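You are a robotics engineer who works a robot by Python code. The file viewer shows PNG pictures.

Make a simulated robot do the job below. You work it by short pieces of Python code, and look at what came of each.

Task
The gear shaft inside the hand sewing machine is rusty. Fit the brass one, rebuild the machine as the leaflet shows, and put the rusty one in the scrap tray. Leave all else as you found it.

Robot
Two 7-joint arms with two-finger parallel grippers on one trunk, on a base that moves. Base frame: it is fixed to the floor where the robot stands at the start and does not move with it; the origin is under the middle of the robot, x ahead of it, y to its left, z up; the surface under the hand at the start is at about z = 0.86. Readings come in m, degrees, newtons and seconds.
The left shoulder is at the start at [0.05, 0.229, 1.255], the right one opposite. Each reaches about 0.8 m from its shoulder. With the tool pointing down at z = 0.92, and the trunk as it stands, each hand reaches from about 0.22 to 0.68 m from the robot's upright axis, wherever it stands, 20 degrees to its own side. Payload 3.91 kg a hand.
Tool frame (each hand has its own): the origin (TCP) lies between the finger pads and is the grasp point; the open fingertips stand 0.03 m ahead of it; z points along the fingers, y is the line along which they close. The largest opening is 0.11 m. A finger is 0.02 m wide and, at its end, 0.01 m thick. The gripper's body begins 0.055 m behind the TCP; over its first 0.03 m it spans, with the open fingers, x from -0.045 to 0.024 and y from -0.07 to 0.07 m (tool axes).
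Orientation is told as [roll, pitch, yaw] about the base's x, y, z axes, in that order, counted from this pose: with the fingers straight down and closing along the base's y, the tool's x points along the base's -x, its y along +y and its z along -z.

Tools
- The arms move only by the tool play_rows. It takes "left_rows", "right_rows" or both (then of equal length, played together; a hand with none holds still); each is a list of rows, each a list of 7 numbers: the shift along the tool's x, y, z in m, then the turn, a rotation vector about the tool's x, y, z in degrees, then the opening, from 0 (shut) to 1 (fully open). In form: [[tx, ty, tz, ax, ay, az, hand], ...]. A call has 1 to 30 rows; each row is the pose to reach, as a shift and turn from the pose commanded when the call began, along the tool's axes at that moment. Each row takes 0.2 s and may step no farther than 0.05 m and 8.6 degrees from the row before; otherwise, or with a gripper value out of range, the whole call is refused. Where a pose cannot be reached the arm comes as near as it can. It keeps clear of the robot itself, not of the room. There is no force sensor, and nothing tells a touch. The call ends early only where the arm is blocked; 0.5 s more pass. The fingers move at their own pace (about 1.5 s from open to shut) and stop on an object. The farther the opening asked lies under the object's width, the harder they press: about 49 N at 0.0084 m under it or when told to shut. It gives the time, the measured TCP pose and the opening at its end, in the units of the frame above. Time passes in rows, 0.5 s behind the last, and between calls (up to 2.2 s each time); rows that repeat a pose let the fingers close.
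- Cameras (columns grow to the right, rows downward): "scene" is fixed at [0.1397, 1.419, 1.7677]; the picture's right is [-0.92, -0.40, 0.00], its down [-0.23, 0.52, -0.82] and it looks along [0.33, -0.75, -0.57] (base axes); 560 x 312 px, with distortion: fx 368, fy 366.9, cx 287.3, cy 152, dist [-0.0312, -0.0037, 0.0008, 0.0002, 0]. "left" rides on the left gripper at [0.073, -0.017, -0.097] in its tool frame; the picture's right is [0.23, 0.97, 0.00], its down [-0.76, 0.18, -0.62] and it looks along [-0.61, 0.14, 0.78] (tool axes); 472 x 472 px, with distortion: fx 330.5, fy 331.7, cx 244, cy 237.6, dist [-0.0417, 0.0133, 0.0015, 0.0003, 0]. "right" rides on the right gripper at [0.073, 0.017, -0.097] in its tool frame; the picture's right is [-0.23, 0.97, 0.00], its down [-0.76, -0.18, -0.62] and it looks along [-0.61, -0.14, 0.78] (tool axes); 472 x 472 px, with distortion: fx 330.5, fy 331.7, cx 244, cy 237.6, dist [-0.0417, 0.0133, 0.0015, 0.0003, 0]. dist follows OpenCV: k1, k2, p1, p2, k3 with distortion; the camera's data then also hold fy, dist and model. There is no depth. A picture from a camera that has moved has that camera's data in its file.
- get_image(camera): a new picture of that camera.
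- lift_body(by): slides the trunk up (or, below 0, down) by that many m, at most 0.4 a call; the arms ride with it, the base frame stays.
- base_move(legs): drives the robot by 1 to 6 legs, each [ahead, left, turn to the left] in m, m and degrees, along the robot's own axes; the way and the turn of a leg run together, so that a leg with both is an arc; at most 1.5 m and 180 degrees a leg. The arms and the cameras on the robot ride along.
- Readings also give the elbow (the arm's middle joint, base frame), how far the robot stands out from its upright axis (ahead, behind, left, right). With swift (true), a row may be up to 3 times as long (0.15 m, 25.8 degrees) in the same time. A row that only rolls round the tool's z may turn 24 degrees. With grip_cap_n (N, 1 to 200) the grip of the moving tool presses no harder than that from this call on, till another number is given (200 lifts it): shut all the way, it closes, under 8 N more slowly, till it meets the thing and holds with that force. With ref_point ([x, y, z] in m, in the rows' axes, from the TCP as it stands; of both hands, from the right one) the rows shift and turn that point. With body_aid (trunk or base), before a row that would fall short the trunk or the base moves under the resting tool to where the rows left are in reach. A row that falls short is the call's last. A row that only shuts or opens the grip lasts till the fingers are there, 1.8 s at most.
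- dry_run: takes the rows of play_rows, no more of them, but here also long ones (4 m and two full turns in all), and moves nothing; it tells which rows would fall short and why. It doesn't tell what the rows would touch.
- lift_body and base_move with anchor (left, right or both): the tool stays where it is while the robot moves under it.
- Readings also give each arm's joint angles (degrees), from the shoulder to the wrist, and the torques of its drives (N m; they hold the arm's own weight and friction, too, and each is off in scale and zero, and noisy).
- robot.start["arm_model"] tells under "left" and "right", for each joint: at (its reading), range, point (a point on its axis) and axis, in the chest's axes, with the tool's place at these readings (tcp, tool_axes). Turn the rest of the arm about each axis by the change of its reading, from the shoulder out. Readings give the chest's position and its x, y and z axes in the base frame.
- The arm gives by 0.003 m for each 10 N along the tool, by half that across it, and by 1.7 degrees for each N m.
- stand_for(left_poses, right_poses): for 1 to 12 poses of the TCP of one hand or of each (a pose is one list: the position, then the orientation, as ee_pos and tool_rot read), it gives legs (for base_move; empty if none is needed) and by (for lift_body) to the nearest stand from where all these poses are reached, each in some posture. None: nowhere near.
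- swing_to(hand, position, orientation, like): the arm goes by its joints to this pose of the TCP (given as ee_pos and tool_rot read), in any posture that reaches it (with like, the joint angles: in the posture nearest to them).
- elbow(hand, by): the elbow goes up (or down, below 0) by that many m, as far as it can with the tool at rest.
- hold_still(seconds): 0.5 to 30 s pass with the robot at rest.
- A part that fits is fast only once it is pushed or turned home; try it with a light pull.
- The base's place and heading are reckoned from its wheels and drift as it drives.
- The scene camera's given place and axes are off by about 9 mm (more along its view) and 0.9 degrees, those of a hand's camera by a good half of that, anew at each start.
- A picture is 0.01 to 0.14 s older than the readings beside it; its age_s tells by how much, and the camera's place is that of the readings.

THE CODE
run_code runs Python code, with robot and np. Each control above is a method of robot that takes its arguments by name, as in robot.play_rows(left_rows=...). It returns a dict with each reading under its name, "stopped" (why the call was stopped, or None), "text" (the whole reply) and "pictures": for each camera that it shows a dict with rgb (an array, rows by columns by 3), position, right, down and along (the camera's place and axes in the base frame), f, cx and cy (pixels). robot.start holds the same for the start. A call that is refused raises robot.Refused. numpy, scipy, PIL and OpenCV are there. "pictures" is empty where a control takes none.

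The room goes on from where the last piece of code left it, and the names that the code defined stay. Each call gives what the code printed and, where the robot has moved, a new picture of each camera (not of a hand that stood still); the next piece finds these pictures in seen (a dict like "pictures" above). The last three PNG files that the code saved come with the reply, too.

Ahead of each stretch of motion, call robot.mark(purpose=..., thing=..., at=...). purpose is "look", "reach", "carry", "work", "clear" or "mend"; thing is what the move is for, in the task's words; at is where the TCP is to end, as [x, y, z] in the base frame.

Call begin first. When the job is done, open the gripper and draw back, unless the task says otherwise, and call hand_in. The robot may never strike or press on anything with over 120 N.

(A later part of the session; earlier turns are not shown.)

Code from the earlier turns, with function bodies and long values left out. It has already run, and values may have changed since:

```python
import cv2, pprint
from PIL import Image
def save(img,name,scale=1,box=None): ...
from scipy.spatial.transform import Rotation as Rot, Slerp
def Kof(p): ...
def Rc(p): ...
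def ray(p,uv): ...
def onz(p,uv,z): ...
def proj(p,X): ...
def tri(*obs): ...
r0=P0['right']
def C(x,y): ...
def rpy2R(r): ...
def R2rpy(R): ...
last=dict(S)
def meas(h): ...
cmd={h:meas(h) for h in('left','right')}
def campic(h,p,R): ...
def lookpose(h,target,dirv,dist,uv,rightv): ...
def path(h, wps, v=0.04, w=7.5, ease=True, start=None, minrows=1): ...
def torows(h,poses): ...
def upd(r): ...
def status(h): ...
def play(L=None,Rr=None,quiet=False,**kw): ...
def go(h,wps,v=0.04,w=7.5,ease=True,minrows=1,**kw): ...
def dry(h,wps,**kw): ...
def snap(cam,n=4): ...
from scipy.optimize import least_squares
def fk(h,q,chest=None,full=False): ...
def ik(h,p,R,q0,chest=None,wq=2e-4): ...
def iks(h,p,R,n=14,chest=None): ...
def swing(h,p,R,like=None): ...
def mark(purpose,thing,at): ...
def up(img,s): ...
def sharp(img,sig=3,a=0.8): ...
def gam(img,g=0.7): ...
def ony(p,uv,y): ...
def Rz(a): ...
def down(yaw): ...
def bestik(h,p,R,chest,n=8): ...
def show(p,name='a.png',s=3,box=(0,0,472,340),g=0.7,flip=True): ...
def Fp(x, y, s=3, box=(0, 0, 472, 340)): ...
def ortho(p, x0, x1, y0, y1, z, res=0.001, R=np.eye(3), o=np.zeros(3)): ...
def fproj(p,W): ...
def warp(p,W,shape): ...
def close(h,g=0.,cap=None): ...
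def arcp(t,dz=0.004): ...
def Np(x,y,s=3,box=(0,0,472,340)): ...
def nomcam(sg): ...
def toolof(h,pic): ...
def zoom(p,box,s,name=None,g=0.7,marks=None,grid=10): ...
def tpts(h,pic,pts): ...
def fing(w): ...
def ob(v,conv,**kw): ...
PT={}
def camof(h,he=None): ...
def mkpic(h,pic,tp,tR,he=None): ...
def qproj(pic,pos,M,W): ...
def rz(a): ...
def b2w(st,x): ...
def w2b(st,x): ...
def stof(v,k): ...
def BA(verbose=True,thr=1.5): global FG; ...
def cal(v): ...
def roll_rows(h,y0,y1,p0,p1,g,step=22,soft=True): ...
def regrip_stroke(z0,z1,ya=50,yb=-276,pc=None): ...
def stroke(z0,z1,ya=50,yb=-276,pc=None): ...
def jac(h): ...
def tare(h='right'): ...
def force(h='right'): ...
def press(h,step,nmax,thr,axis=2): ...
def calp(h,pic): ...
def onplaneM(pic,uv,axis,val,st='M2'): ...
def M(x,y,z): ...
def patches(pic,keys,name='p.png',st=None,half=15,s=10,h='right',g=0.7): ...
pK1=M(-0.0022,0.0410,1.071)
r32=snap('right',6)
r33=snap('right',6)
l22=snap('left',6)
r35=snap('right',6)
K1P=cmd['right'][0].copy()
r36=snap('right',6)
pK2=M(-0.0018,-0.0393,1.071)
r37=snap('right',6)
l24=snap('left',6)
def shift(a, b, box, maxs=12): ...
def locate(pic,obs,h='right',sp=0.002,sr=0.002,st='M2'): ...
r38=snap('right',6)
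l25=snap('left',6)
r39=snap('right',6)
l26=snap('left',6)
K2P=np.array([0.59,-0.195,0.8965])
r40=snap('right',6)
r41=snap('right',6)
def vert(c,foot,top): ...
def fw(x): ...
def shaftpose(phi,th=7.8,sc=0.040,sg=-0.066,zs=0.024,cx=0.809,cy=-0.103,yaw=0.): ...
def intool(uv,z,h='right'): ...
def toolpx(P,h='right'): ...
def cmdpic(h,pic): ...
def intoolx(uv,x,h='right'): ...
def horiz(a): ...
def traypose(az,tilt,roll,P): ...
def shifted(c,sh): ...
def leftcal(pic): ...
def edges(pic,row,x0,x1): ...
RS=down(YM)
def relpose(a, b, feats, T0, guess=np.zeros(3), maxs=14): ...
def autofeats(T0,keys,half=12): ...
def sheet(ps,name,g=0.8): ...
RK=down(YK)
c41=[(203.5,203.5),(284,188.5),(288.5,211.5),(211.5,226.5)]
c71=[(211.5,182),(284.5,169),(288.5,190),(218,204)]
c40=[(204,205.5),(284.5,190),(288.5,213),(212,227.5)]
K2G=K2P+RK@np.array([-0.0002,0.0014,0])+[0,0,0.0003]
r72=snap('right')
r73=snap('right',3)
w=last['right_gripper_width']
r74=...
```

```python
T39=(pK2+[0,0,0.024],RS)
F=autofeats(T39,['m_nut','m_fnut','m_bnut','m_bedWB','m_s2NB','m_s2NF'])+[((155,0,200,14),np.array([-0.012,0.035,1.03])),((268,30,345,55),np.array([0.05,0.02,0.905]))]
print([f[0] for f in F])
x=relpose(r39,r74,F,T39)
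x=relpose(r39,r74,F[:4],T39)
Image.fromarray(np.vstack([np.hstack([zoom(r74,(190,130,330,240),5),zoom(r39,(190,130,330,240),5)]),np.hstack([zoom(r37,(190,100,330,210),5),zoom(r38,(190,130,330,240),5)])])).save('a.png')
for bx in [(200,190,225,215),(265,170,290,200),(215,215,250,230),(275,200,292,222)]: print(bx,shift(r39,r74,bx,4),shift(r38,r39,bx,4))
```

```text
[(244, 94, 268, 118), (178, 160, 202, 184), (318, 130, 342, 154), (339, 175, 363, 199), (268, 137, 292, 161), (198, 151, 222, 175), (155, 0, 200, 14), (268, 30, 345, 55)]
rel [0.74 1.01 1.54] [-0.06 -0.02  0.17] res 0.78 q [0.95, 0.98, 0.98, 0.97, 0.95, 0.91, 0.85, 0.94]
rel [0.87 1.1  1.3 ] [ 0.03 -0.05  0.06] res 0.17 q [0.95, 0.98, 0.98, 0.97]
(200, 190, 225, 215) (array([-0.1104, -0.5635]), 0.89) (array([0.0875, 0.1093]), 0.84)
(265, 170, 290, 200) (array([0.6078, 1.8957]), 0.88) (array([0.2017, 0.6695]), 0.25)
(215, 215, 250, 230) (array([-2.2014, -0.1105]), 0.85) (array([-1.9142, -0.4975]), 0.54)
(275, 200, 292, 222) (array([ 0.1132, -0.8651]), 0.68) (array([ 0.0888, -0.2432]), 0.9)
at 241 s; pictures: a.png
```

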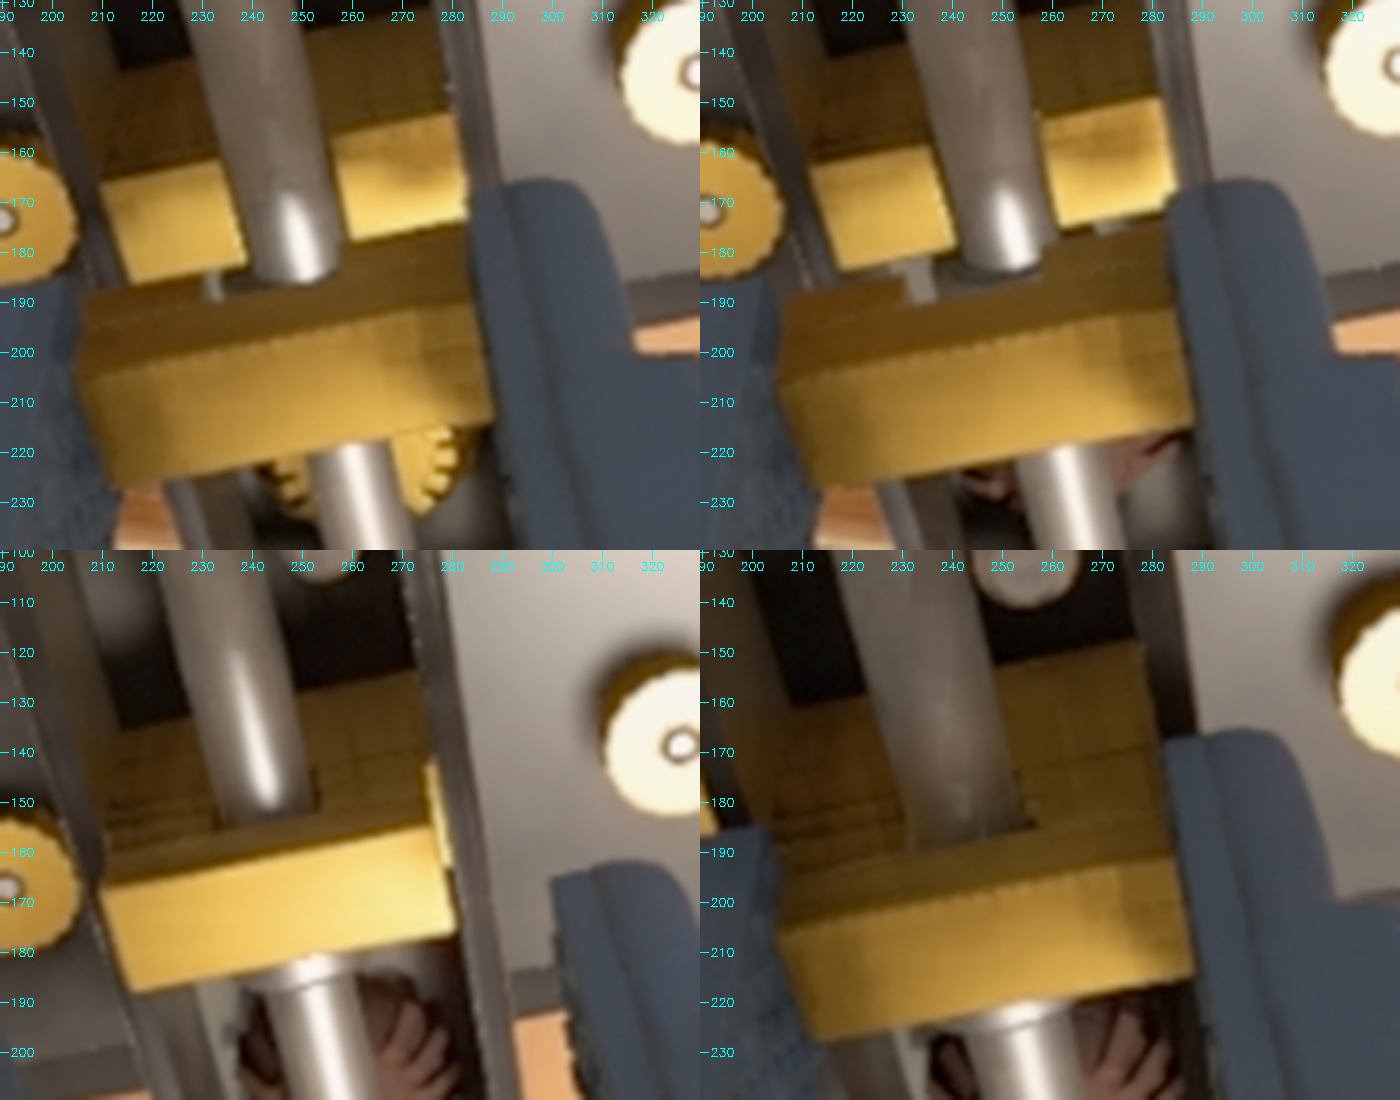

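```python
def warp_to(a,Ta,Tb,z):
    # picture a (tool pose Ta) as it would look from tool pose Tb, for the level plane z
    A=mkpic('right',a,*Ta);B=mkpic('right',a,*Tb)
    uu,vv=np.meshgrid(np.arange(472.),np.arange(472.));n=cv2.undistortPoints(np.dstack([uu,vv]).reshape(-1,1,2),Kof(r0),np.array(r0['dist']))[:,0]
    d=np.c_[n,np.ones(len(n))]@np.array([B['right'],B['down'],B['along']]);o=np.array(B['position']);W=o+d*((z-o[2])/d[:,2])[:,None]
    X=(W-np.array(A['position']))@np.array([A['right'],A['down'],A['along']]).T
    u=cv2.projectPoints(X,np.zeros(3),np.zeros(3),Kof(r0),np.array(r0['dist']))[0][:,0].reshape(472,472,2).astype(np.float32)
    out=dict(a);out['rgb']=cv2.remap(a['rgb'],u[...,0],u[...,1],cv2.INTER_CUBIC);return out
def relw(a,Ta,b,Tb,keys,half=11,maxs=8,dbg=None):
    # error of the true tool pose of b against Tb, given that a was taken at Ta (tool axes, mm)
    B=mkpic('right',b,*Tb);W=[];D=[];Q=[];cache={};tiles=[]
    for k in keys:
        x=PT[k] if isinstance(k,str) else np.array(k,float);Wp=M(*x);zk=round(Wp[2],3)
        if zk not in cache: cache[zk]=warp_to(a,Ta,Tb,zk)
        u_,v_=proj(B,Wp)[0];bx=(int(max(0,u_-half)),int(max(0,v_-half)),int(min(472,u_+half)),int(v_+half))
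        s,q=shift(cache[zk],b,bx,maxs);W.append(Wp);D.append(s);Q.append(q)
        if dbg: tiles.append(np.vstack([cv2.resize(gam(p['rgb'][bx[1]:bx[3],bx[0]:bx[2]],.7),(150,150),interpolation=cv2.INTER_CUBIC) for p in(cache[zk],b)]))
    if dbg: Image.fromarray(np.hstack(tiles)).save(dbg)
    W=np.array(W);D=np.array(D);cm=camof('right');tp,tR=Tb;u0=qproj(b,tp+tR@cm[0],tR@cm[1],W)
    def f(x):
        R=tR@Rot.from_rotvec(x[3:6]).as_matrix();p=tp+tR@x[:3]
        return np.r_[((qproj(b,p+R@cm[0],R@cm[1],W)-u0-D)/0.25).ravel(),x[:3]/0.003,x[3:]/0.002]
    s=least_squares(f,np.zeros(6),x_scale=1e-3,loss='soft_l1');print('err',np.round(s.x[:3]*1e3,2),np.round(np.degrees(s.x[3:]),2),'res',np.round(np.abs(s.fun[:-6]).max()*.25,2),'q',Q,'\n  px',np.round(D,1).tolist());return s.x
ks=['m_nut','m_bnut','m_bedWB',(0.015,-0.0334,1.02),(0.05,0.0,0.905)]
x=relw(r38,(pK2,RS),r74,cmd['right'],ks,dbg='a.png')
x=relw(r38,(pK2,RS),r39,T39,ks,dbg='b.png')
```

```text
err [ 0.74 -1.09  1.39] [-0.09 -0.11  0.01] res 0.93 q [0.91, 0.98, 0.97, 0.72, 0.98] 
  px [[3.5, 2.6], [1.2, 0.8], [1.1, 0.6], [3.1, 2.1], [1.4, 0.4]]
err [-0.14 -2.02 -0.03] [-0.09 -0.05 -0.  ] res 7.55 q [0.9, 0.99, 0.98, 0.64, 0.99] 
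  px [[5.8, -1.9], [2.1, -0.8], [1.8, -1.0], [-4.0, 1.1], [2.3, -1.1]]
at 241 s; pictures: a.png, b.png
```

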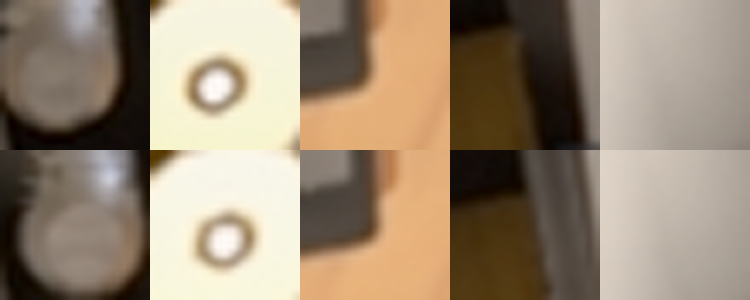

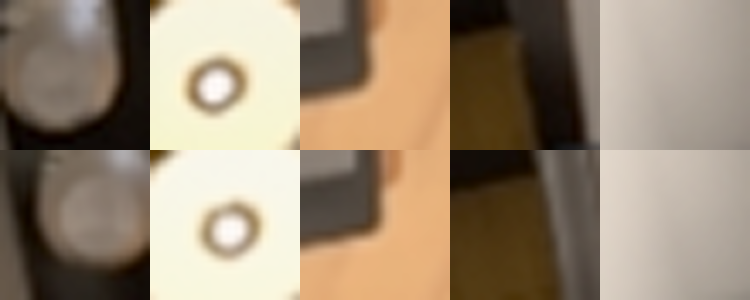

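```python
dK=RS@np.array([-0.0005,0.0008,0])
go('right',[(pK2+dK+[0,0,0.0105],RS,0)],v=0.007)
tare()
r75=snap('right');l75=snap('left')
ks=['m_nut','m_bnut','m_bedWB',(0.015,-0.0334,1.02),(0.055,0.012,0.905),(-0.012,0.036,1.03)]
x=relw(r38,(pK2,RS),r75,(pK2+[0,0,0.009],RS),ks[:4],dbg='a.png')
Image.fromarray(np.hstack([zoom(r75,(190,130,330,240),5),zoom(r38,(190,130,330,240),5)])).save('b.png')
Image.fromarray(np.vstack([zoom(l75,(290,60,400,130),8),zoom(l25,(290,60,400,130),8)])).save('c.png')
```

```text
right pos [0.6741 0.1568 1.0807] rot [0.0, 0.0, -66.8] w 0.0328 err mm [ 0.3 -0.9 -0.8] deg [0.   0.   0.19] 
  q [75.7, 46.4, -68.3, 76.9, -102.3, 98.5, -50.9] tq [14.76, 0.8, 5.59, 1.55, 0.0, -0.09, 0.1] t 242.4
err [-0.43 -0.79 -1.95] [-0.06 -0.02  0.01] res 0.51 q [0.96, 1.0, 0.99, 0.94] 
  px [[1.9, -4.2], [0.0, -2.0], [0.1, -1.8], [1.3, -2.3]]
at 242 s; pictures: scene, right, a.png, b.png, c.png
```

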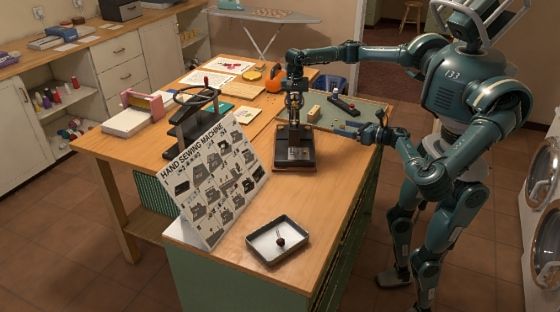

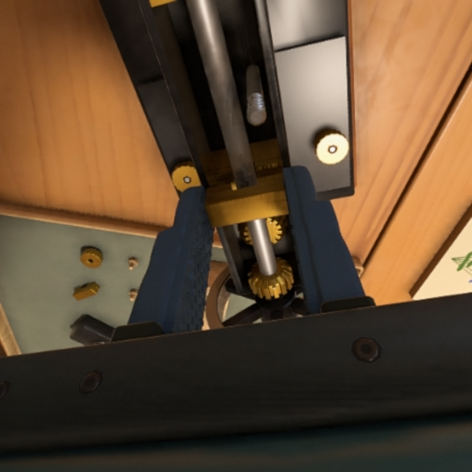

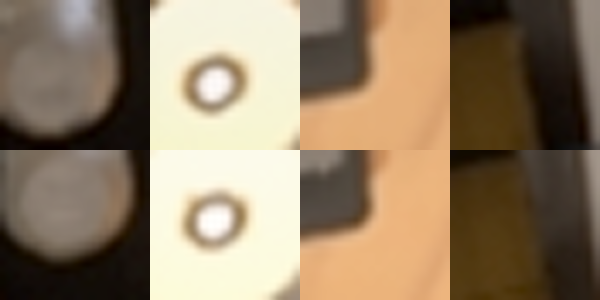

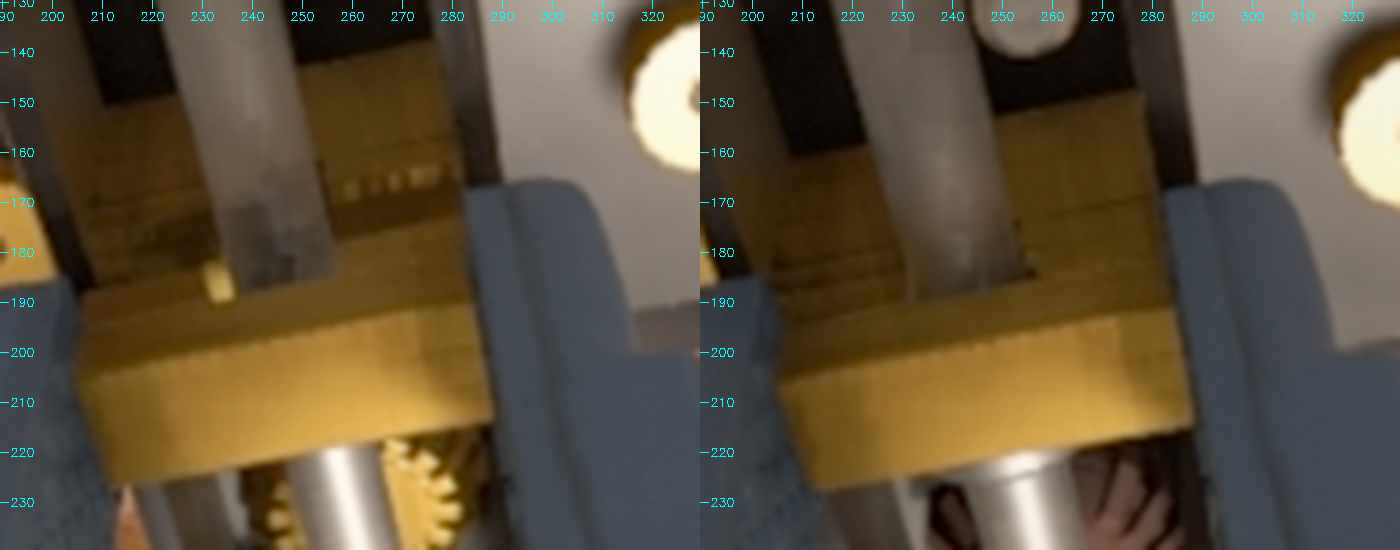

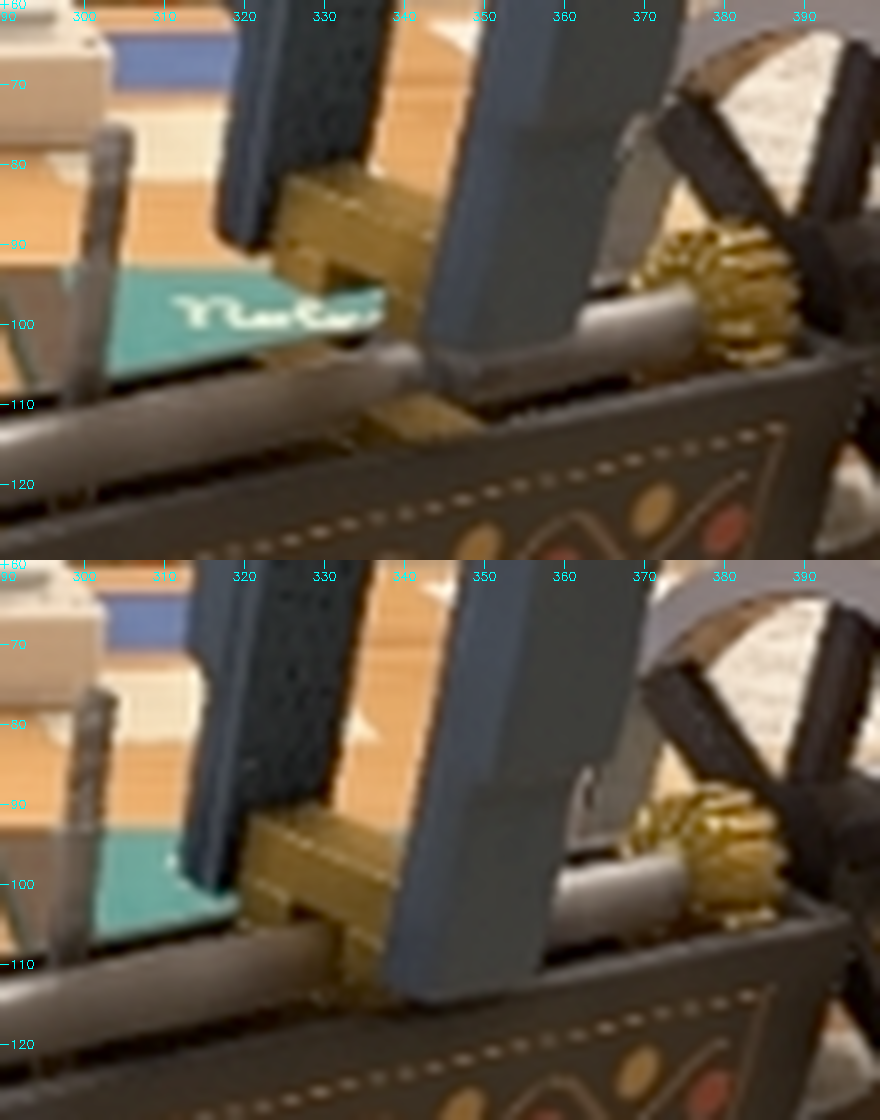

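```python
dK=RS@np.array([0.0002,0.0015,0])
go('right',[(pK2+dK+[0,0,0.0055],RS,0)],v=0.004)
print(force())
r76=snap('right');l76=snap('left')
x=relw(r38,(pK2,RS),r76,(pK2+[0,0,0.006],RS),ks[:4],dbg='a.png')
Image.fromarray(np.hstack([zoom(r76,(190,130,330,240),5),zoom(r38,(190,130,330,240),5)])).save('b.png')
```

```text
right pos [0.6734 0.1592 1.0754] rot [0.0, 0.0, -66.8] w 0.0328 err mm [-0.8  0.6 -1.1] deg [0.   0.   0.19] 
  q [75.2, 46.1, -68.5, 76.5, -102.6, 97.9, -51.0] tq [15.11, 0.73, 5.48, 1.69, 0.02, -0.05, 0.16] t 243.3
(array([-0.5,  0.1,  0.4]), array([-0.05, -0.04, -0.05]))
err [0.57 0.18 0.19] [-0.04 -0.01  0.03] res 0.62 q [0.97, 0.96, 0.98, 0.98] 
  px [[-0.3, 2.1], [-0.5, 0.7], [-0.1, 0.5], [-0.1, 1.9]]
at 243 s; pictures: scene, right, a.png, b.png
```

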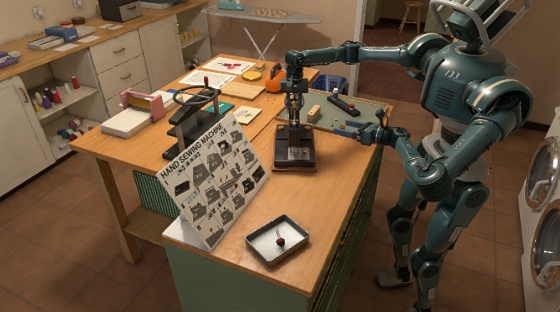

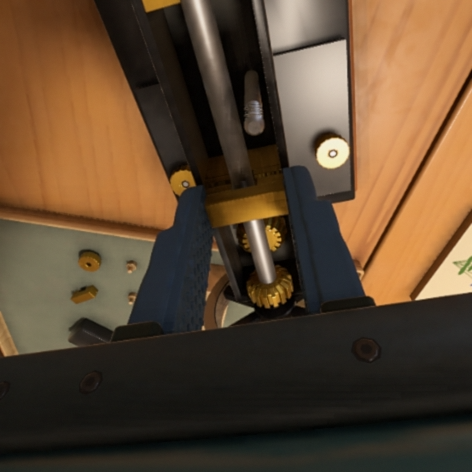

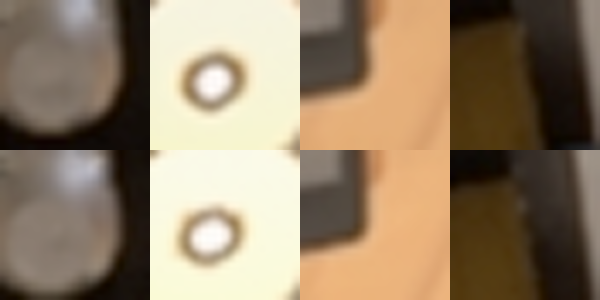

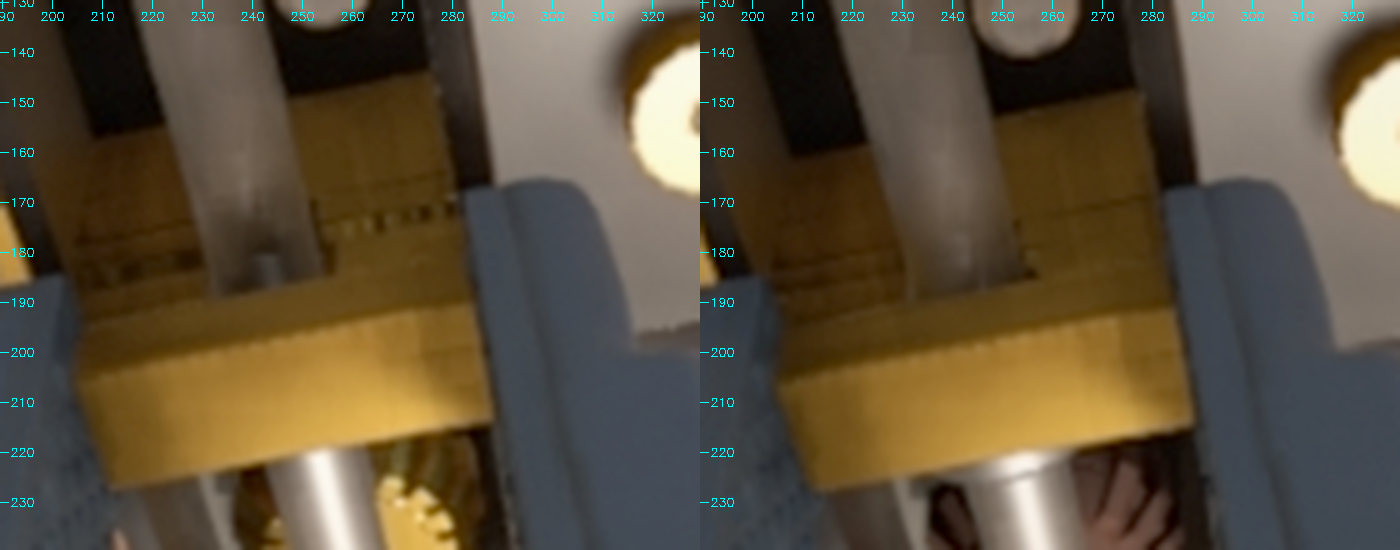

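```python
dK=RS@np.array([-0.0002,0.0014,0])
go('right',[(pK2+dK+[0,0,-0.002],RS,0)],v=0.004)
print(force())
r77=snap('right');l77=snap('left')
x=relw(r38,(pK2,RS),r77,(pK2,RS),ks[:4])
Image.fromarray(np.hstack([zoom(r77,(190,130,330,240),5),zoom(r38,(190,130,330,240),5)])).save('b.png')
Image.fromarray(np.vstack([zoom(l77,(290,60,400,130),8),zoom(l25,(290,60,400,130),8)])).save('c.png')
```

```text
right pos [0.6742 0.1589 1.0706] rot [0.1, 0.1, -66.8] w 0.0328 err mm [-0.   0.7  1.6] deg [ 0.13 -0.05  0.19] 
  q [74.6, 46.3, -68.6, 76.6, -102.8, 97.1, -51.0] tq [13.13, 0.77, 4.39, 1.32, -0.02, -0.16, 0.12] t 244.3
(array([ 0.2,  0.2, -3.7]), array([ 0.  , -0.02, -0.02]))
err [ 0.4  -0.57 -1.39] [-0.04  0.03 -0.05] res 0.15 q [0.98, 0.98, 0.99, 0.97] 
  px [[2.2, -0.9], [0.1, -0.3], [0.0, -0.2], [1.2, -0.7]]
at 244 s; pictures: scene, right, b.png, c.png
```

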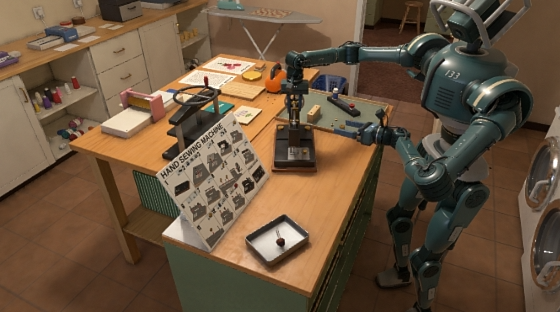

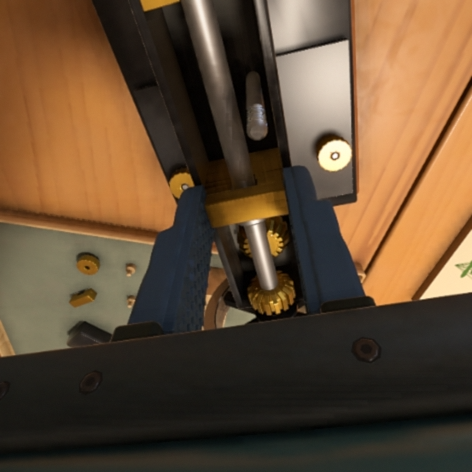

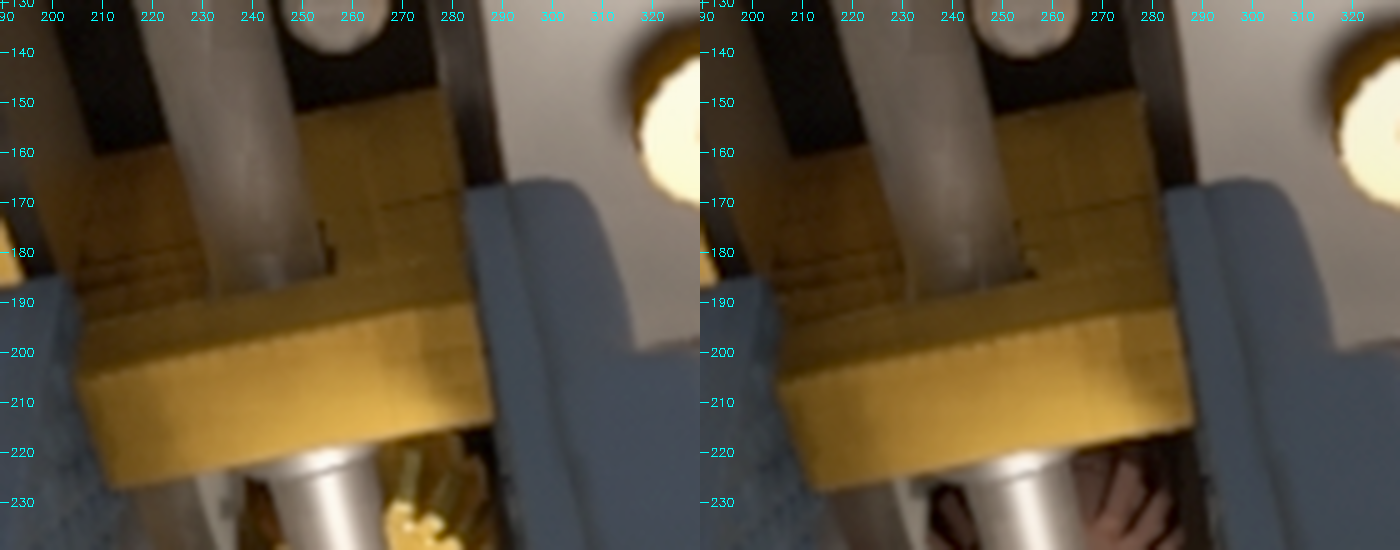

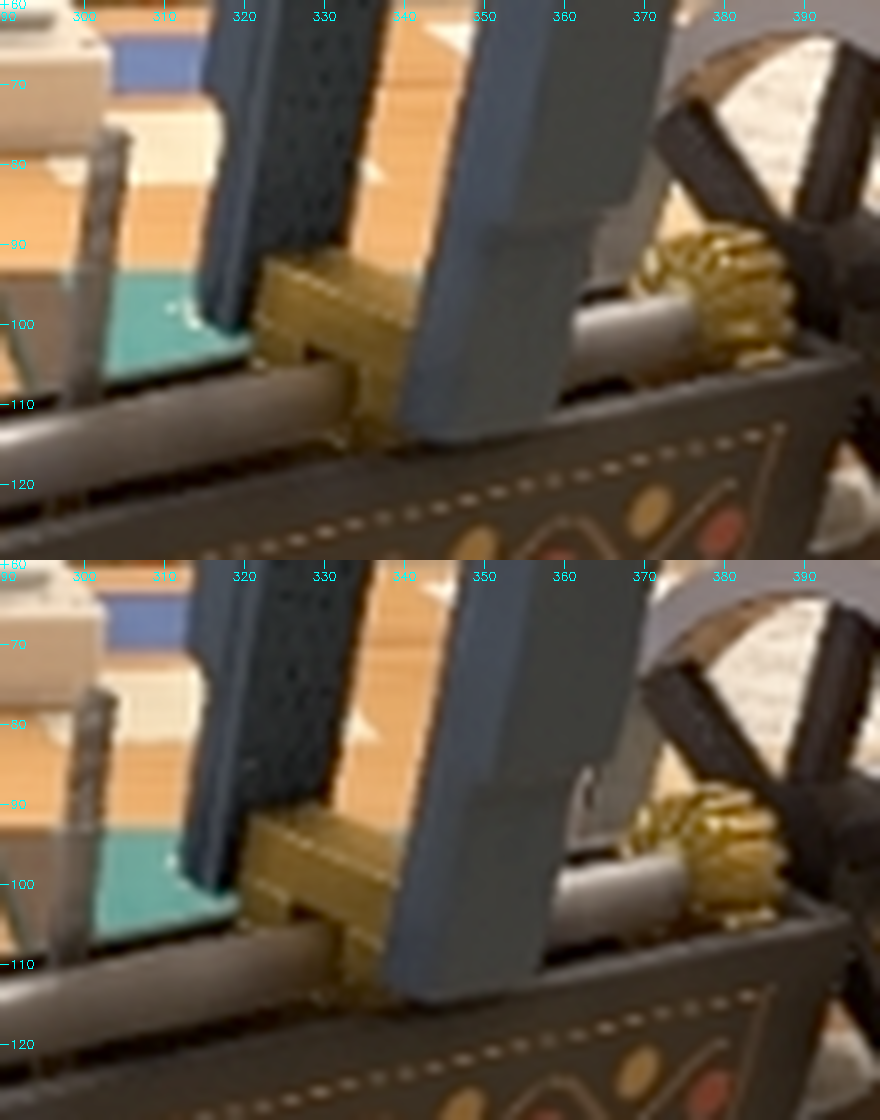

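```python
def lcmp(a,b,boxes):
    for nm,bx in boxes.items(): print(nm,shift(a,b,bx,6),end='; ')
    print()
LB2=dict(body=(330,116,390,160),cap=(318,87,342,104),finger=(338,100,362,117))
lcmp(l25,l77,LB2)
go('right',[(pK2+dK+RS@np.array([0,0.0003,0])+[0,0,-0.0038],RS,0)])
print(force())
r78=snap('right');l78=snap('left');lcmp(l25,l78,LB2)
x=relw(r38,(pK2,RS),r78,(pK2,RS),ks[:4])
```

```text
body (array([1.3206, 0.0461]), 0.97); cap (array([1.9496, 0.2867]), 0.97); finger (array([ 2.0791, -0.2269]), 0.96); 
right pos [0.6742 0.1589 1.0705] rot [0.1, 0.1, -66.8] w 0.0328 err mm [-0.3  0.6  3.3] deg [ 0.13 -0.05  0.19] 
  q [74.6, 46.3, -68.6, 76.7, -102.8, 97.1, -51.0] tq [10.99, 0.78, 3.48, 1.15, 0.02, -0.41, 0.09] t 244.8
(array([ 0.7,  0.7, -8. ]), array([ 0.12, -0.  ,  0.01]))
body (array([ 1.3188, -0.011 ]), 0.96); cap (array([1.9379, 0.1127]), 0.97); finger (array([ 2.0259, -0.3007]), 0.96); 
err [ 0.42 -0.56 -1.44] [-0.07  0.05 -0.06] res 0.18 q [0.98, 0.99, 0.99, 0.97] 
  px [[2.2, -1.0], [-0.1, -0.3], [-0.1, -0.2], [1.1, -0.6]]
at 245 s; pictures: scene
```

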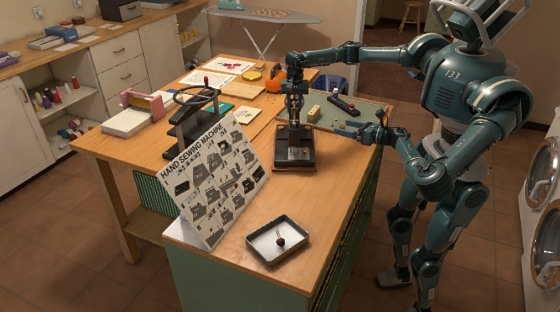

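```python
mark('clear','bearing cap',pK2+[0,0,0.04])
pz=pK2+RS@np.array([0,0.0009,0])
play(Rr=[(pz+[0,0,-0.0003],RS,0)],quiet=True)
close('right',0.40)
ps=path('right',[(pz+[0,0,0.02],RS,0.40,0.02),(pz+[0,0,0.045],RS,0.42,0.03)],ease=False)
mark('reach','bearing cap',K1P)
go('right',[(pz+[0,0,0.02],RS,0.40,0.02),(pz+[0,0,0.045],RS,0.42,0.03),(M(-0.07,-0.04,1.12),down(-65),0.42),((0.55,-0.02,1.05),down(-58),0.42),(K1P+[0,0,0.06],RK,0.42),(K1P+[0,0,0.02],RK,0.42,0.025)])
r79=snap('right');l79=snap('left');lcmp(l24,l79,dict(body=(330,116,390,160),cap=(320,88,350,114)))
Image.fromarray(np.vstack([zoom(l79,(290,60,400,130),8),zoom(l24,(290,60,400,130),8)])).save('c.png')
Image.fromarray(np.vstack([np.hstack([zoom(r79,(190,140,330,240),5),zoom(r36,(190,140,330,240),5)]),np.hstack([zoom(r35,(190,140,330,240),5),zoom(r32,(190,140,330,240),5)])])).save('a.png')
```

```text
right pos [0.6742 0.159  1.0706] rot [0.0, 0.0, -66.8] w 0.0438 err mm [ 0.5  0.8 -0.1] deg [0.   0.   0.19] 
  q [74.7, 46.3, -68.6, 76.7, -102.8, 97.2, -51.0] tq [14.61, 1.68, 5.71, 1.65, 0.02, -0.03, 0.13] t 245.8
right pos [ 0.5045 -0.1378  0.9157] rot [0.3, 0.2, -54.9] w 0.0459 err mm [-0.5  2.2 -0.4] deg [ 0.34 -0.13  0.1 ] 
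  q [46.7, 100.3, -89.9, 117.5, -105.4, 48.9, -67.7] tq [3.59, 7.67, 3.9, 1.24, -0.06, -0.1, 0.2] t 249.5
body (array([ 1.8311, -0.5738]), 0.93); cap (array([ 1.4447, -0.5118]), 0.88);
at 249 s; pictures: scene, right, c.png, a.png
```

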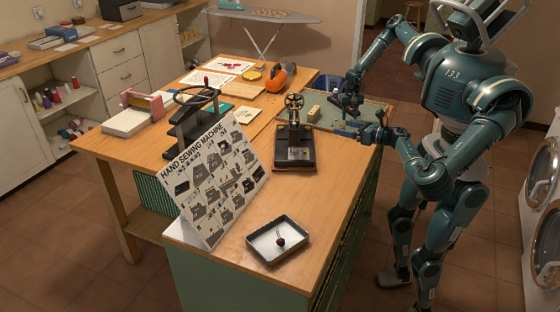

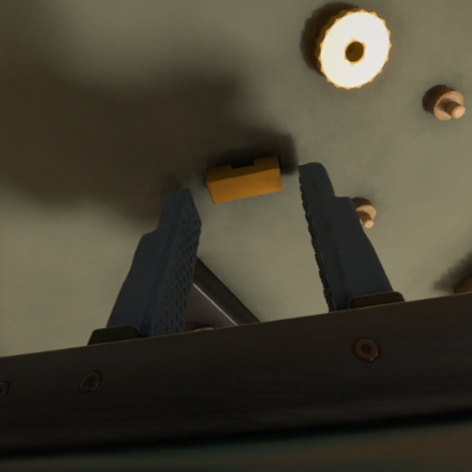

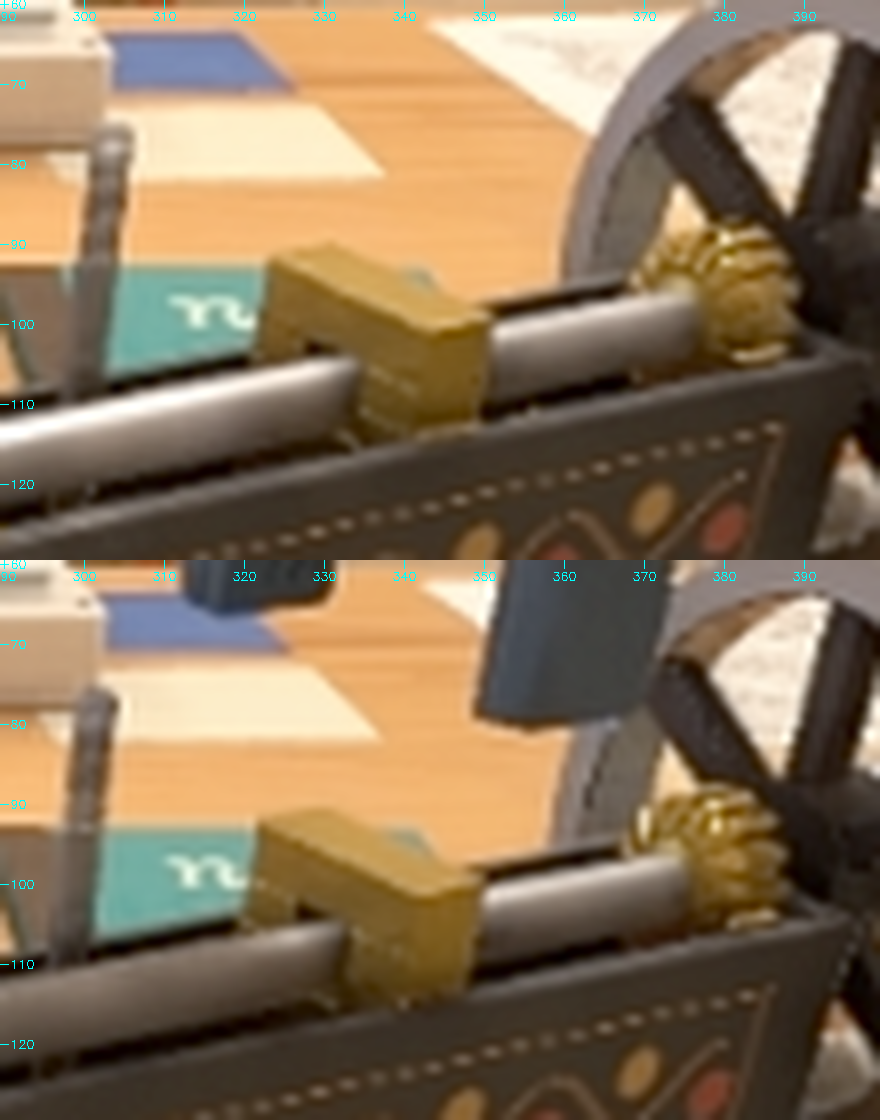

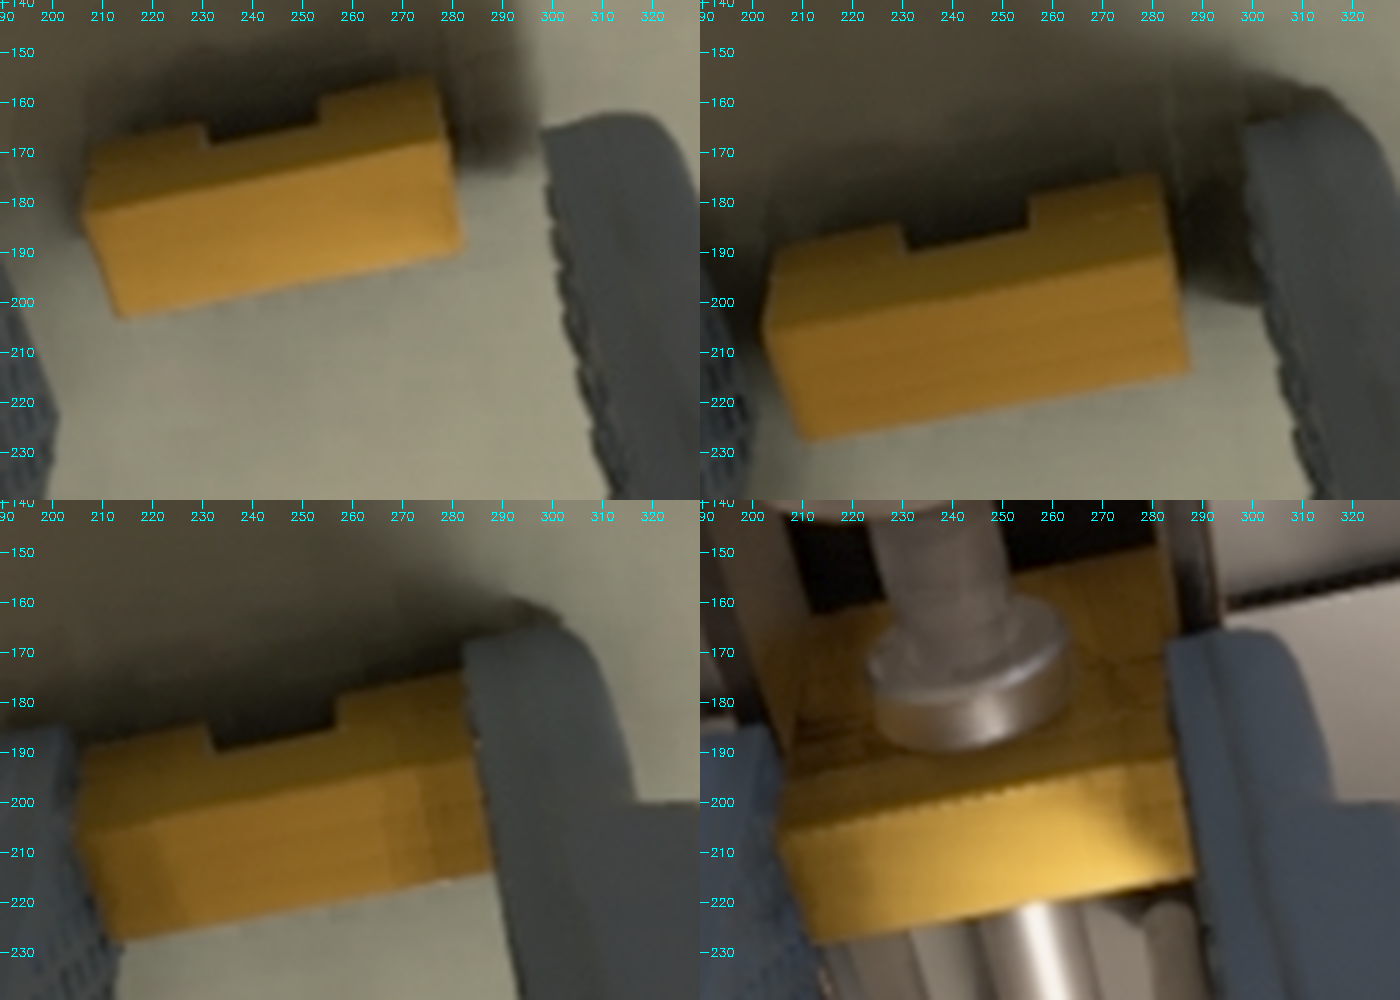

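```python
K1G=K1P+RK@np.array([-0.0001,-0.0012,0])+[0,0,0.0002]
go('right',[(K1G,RK,0.38)],v=0.012,quiet=True)
r80=snap('right',3); s_,q_=shift(r35,r80,(215,172,278,232));print(s_,q_)
if abs(s_[1])<3 and abs(s_[0])<5:
    close('right',0)
    r81=snap('right',3); print('in hand',shift(r35,r81,(215,172,278,232)))
    w=last['right_gripper_width']
    if 0.030<w<0.035:
        mark('carry','bearing cap',pK1)
        go('right',[(K1G+[0,0,0.04],RK,0,0.025),((0.54,0.0,1.05),down(-58),0),(M(-0.07,0.03,1.12),down(-65),0),(pK1+[0,0,0.042],RS,0,0.03),(pK1+[0,0,0.011],RS,0,0.011)])
        tare()
        r82=snap('right'); l82=snap('left')
        sheet([r82,r33,r32],'a.png')
        Image.fromarray(np.vstack([zoom(l82,(220,70,330,140),8),zoom(l22,(220,70,330,140),8)])).save('b.png')
```

```text
[1.6747 1.0943] 0.91
right pos [ 0.5028 -0.1392  0.8955] rot [0.4, 0.1, -54.9] w 0.0331 err mm [-1.3  1.6 -0.8] deg [ 0.31 -0.27  0.1 ] 
  q [45.1, 97.7, -91.5, 115.2, -107.7, 46.1, -66.1] tq [4.14, 8.02, 3.5, 1.45, 0.02, -0.01, 0.13] t 251.4
in hand (array([-0.1457,  1.6509]), 0.97)
right pos [0.6426 0.2334 1.0811] rot [0.2, -0.2, -67.1] w 0.0331 err mm [ 1.5  1.8 -0.9] deg [-0.11 -0.26 -0.11] 
  q [77.1, 35.7, -69.6, 74.0, -104.0, 99.1, -43.1] tq [15.46, 1.11, 5.42, 2.04, 0.0, -0.02, 0.15] t 255.7
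at 256 s; pictures: scene, right, a.png, b.png
```

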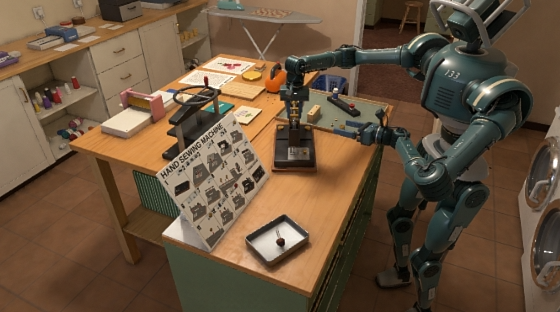

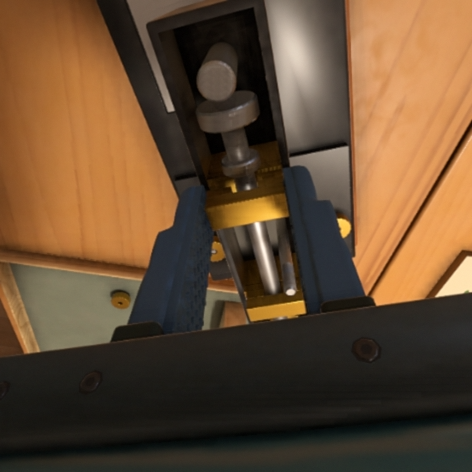

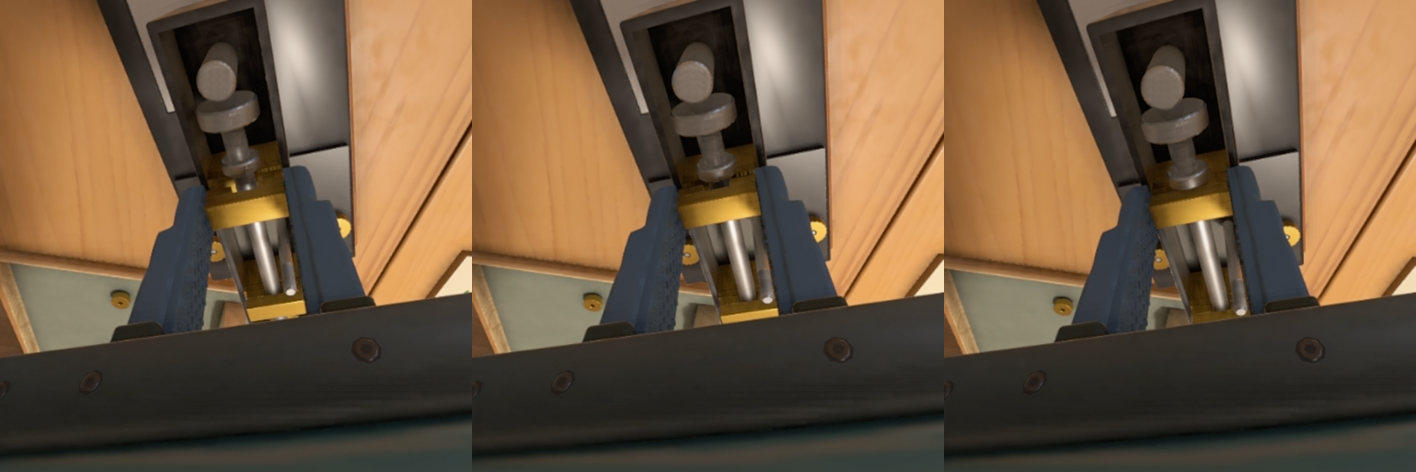

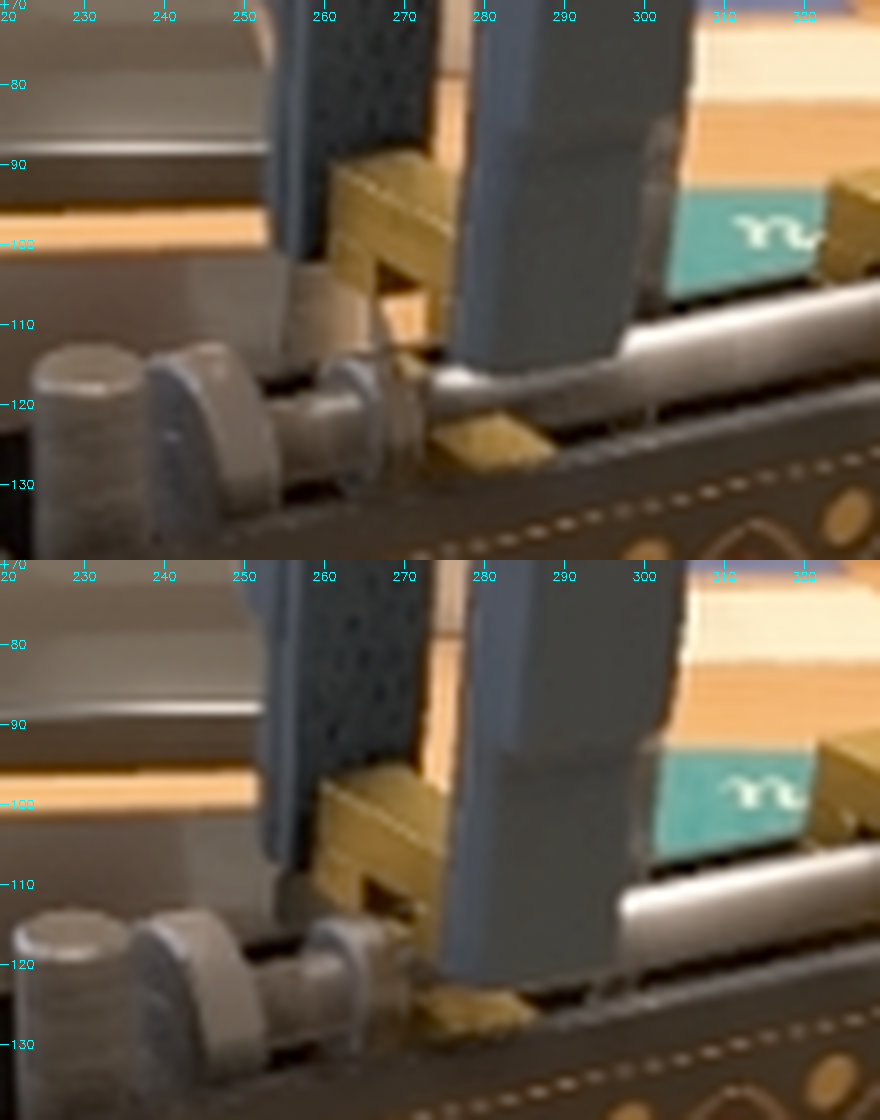

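```python
B=cmdpic('right',r82)
def mf(uv,z): 
    W=onz(B,uv,z); o=M(0,0,0); ex=M(1,0,0)-o; ey=M(0,1,0)-o; return (float((W-o)@ex),float((W-o)@ey),z)
ks1=[mf((216,79),1.0445),mf((152,26),1.0365),'m_nut',mf((347,147),0.905),mf((168,110),0.90),mf((258,4),1.0365)]
print(np.round(ks1[0],4))
x=relw(r32,(pK1,RS),r82,(pK1+[0,0,0.011],RS),ks1,dbg='a.png')
x=relw(r32,(pK1,RS),r33,(pK1+[0,0,0.006],RS),ks1)
for bx in [(200,190,225,215),(275,200,292,222)]: print(bx,shift(r33,r82,bx,4),shift(r32,r33,bx,4))
Image.fromarray(np.hstack([zoom(r82,(190,130,300,240),6),zoom(r32,(190,130,300,240),6)])).save('b.png')
```

```text
[-0.0037  0.0892  1.0445]
err [ 0.32  1.56 -1.16] [ 0.03 -0.12  0.06] res 1.47 q [0.98, 0.83, 0.91, 0.96, 0.9, 0.97] 
  px [[-3.6, 0.9], [-4.7, 2.3], [-3.6, -1.1], [-2.3, -0.6], [-0.4, -0.0], [-4.1, 1.6]]
err [-0.09 -0.16 -0.83] [ 0.2  -0.06  0.03] res 1.45 q [0.98, 0.81, 0.92, 0.96, 0.87, 0.98] 
  px [[0.7, -1.4], [0.0, -0.2], [0.3, -1.6], [0.6, -0.7], [2.5, -1.4], [0.8, -0.8]]
(200, 190, 225, 215) (array([0.1183, 1.297 ]), 0.93) (array([ 0.1309, -0.0438]), 0.93)
(275, 200, 292, 222) (array([-0.1265,  1.5129]), 0.9) (array([ 0.0805, -0.3236]), 0.88)
at 256 s; pictures: a.png, b.png
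```

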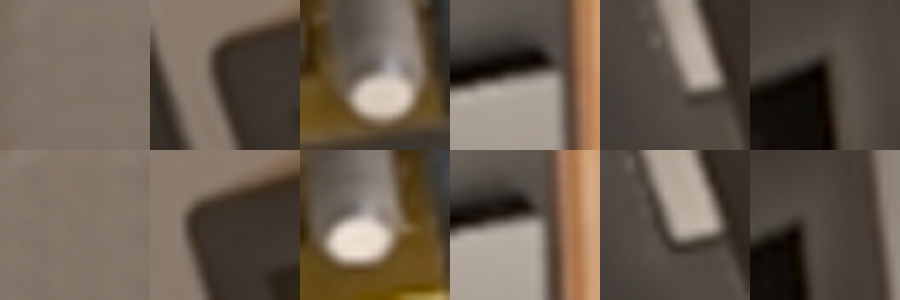

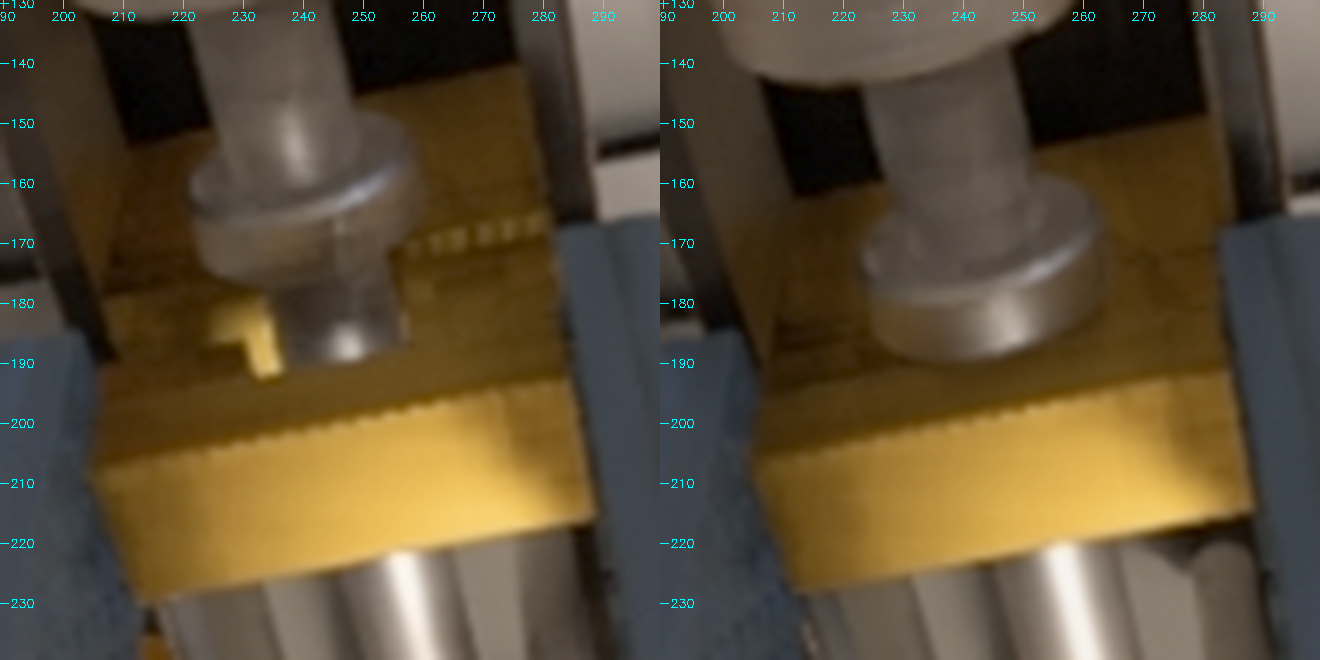

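```python
dK=RS@np.array([-0.0003,-0.0014,0])
go('right',[(pK1+dK+[0,0,0.0055],RS,0)],v=0.004)
print(force())
r83=snap('right');l83=snap('left')
ks1=[ks1[i] for i in(0,1,2,3,5)]
x=relw(r32,(pK1,RS),r83,(pK1+[0,0,0.006],RS),ks1)
x=relw(r33,(pK1+[0,0,0.006],RS),r83,(pK1+[0,0,0.006],RS),ks1)
Image.fromarray(np.hstack([zoom(r83,(190,130,300,240),6),zoom(r33,(190,130,300,240),6)])).save('b.png')
Image.fromarray(np.vstack([zoom(l83,(220,70,330,140),8),zoom(l22,(220,70,330,140),8)])).save('c.png')
```

```text
right pos [0.6397 0.2309 1.0752] rot [0.2, -0.2, -67.1] w 0.0331 err mm [-0.3  0.1 -1.3] deg [-0.11 -0.26 -0.11] 
  q [76.3, 36.2, -69.8, 74.7, -104.2, 98.5, -42.9] tq [15.73, 1.02, 5.53, 1.95, 0.03, -0.09, 0.11] t 256.3
(array([0.3, 0.3, 0.3]), array([0.01, 0.05, 0.04]))
err [-0.67 -0.6   0.04] [-0.01 -0.14  0.13] res 1.4 q [0.98, 0.75, 0.89, 0.97, 0.96] 
  px [[1.4, -2.7], [-1.2, -2.1], [1.2, -1.4], [0.8, -1.7], [0.9, -3.1]]
err [-0.57 -0.34  0.72] [-0.12 -0.11  0.09] res 0.63 q [0.98, 0.98, 0.95, 0.99, 0.96] 
  px [[0.5, -1.4], [-1.3, -1.7], [0.9, 0.0], [0.1, -1.0], [0.1, -2.3]]
at 256 s; pictures: scene, right, b.png, c.png
```

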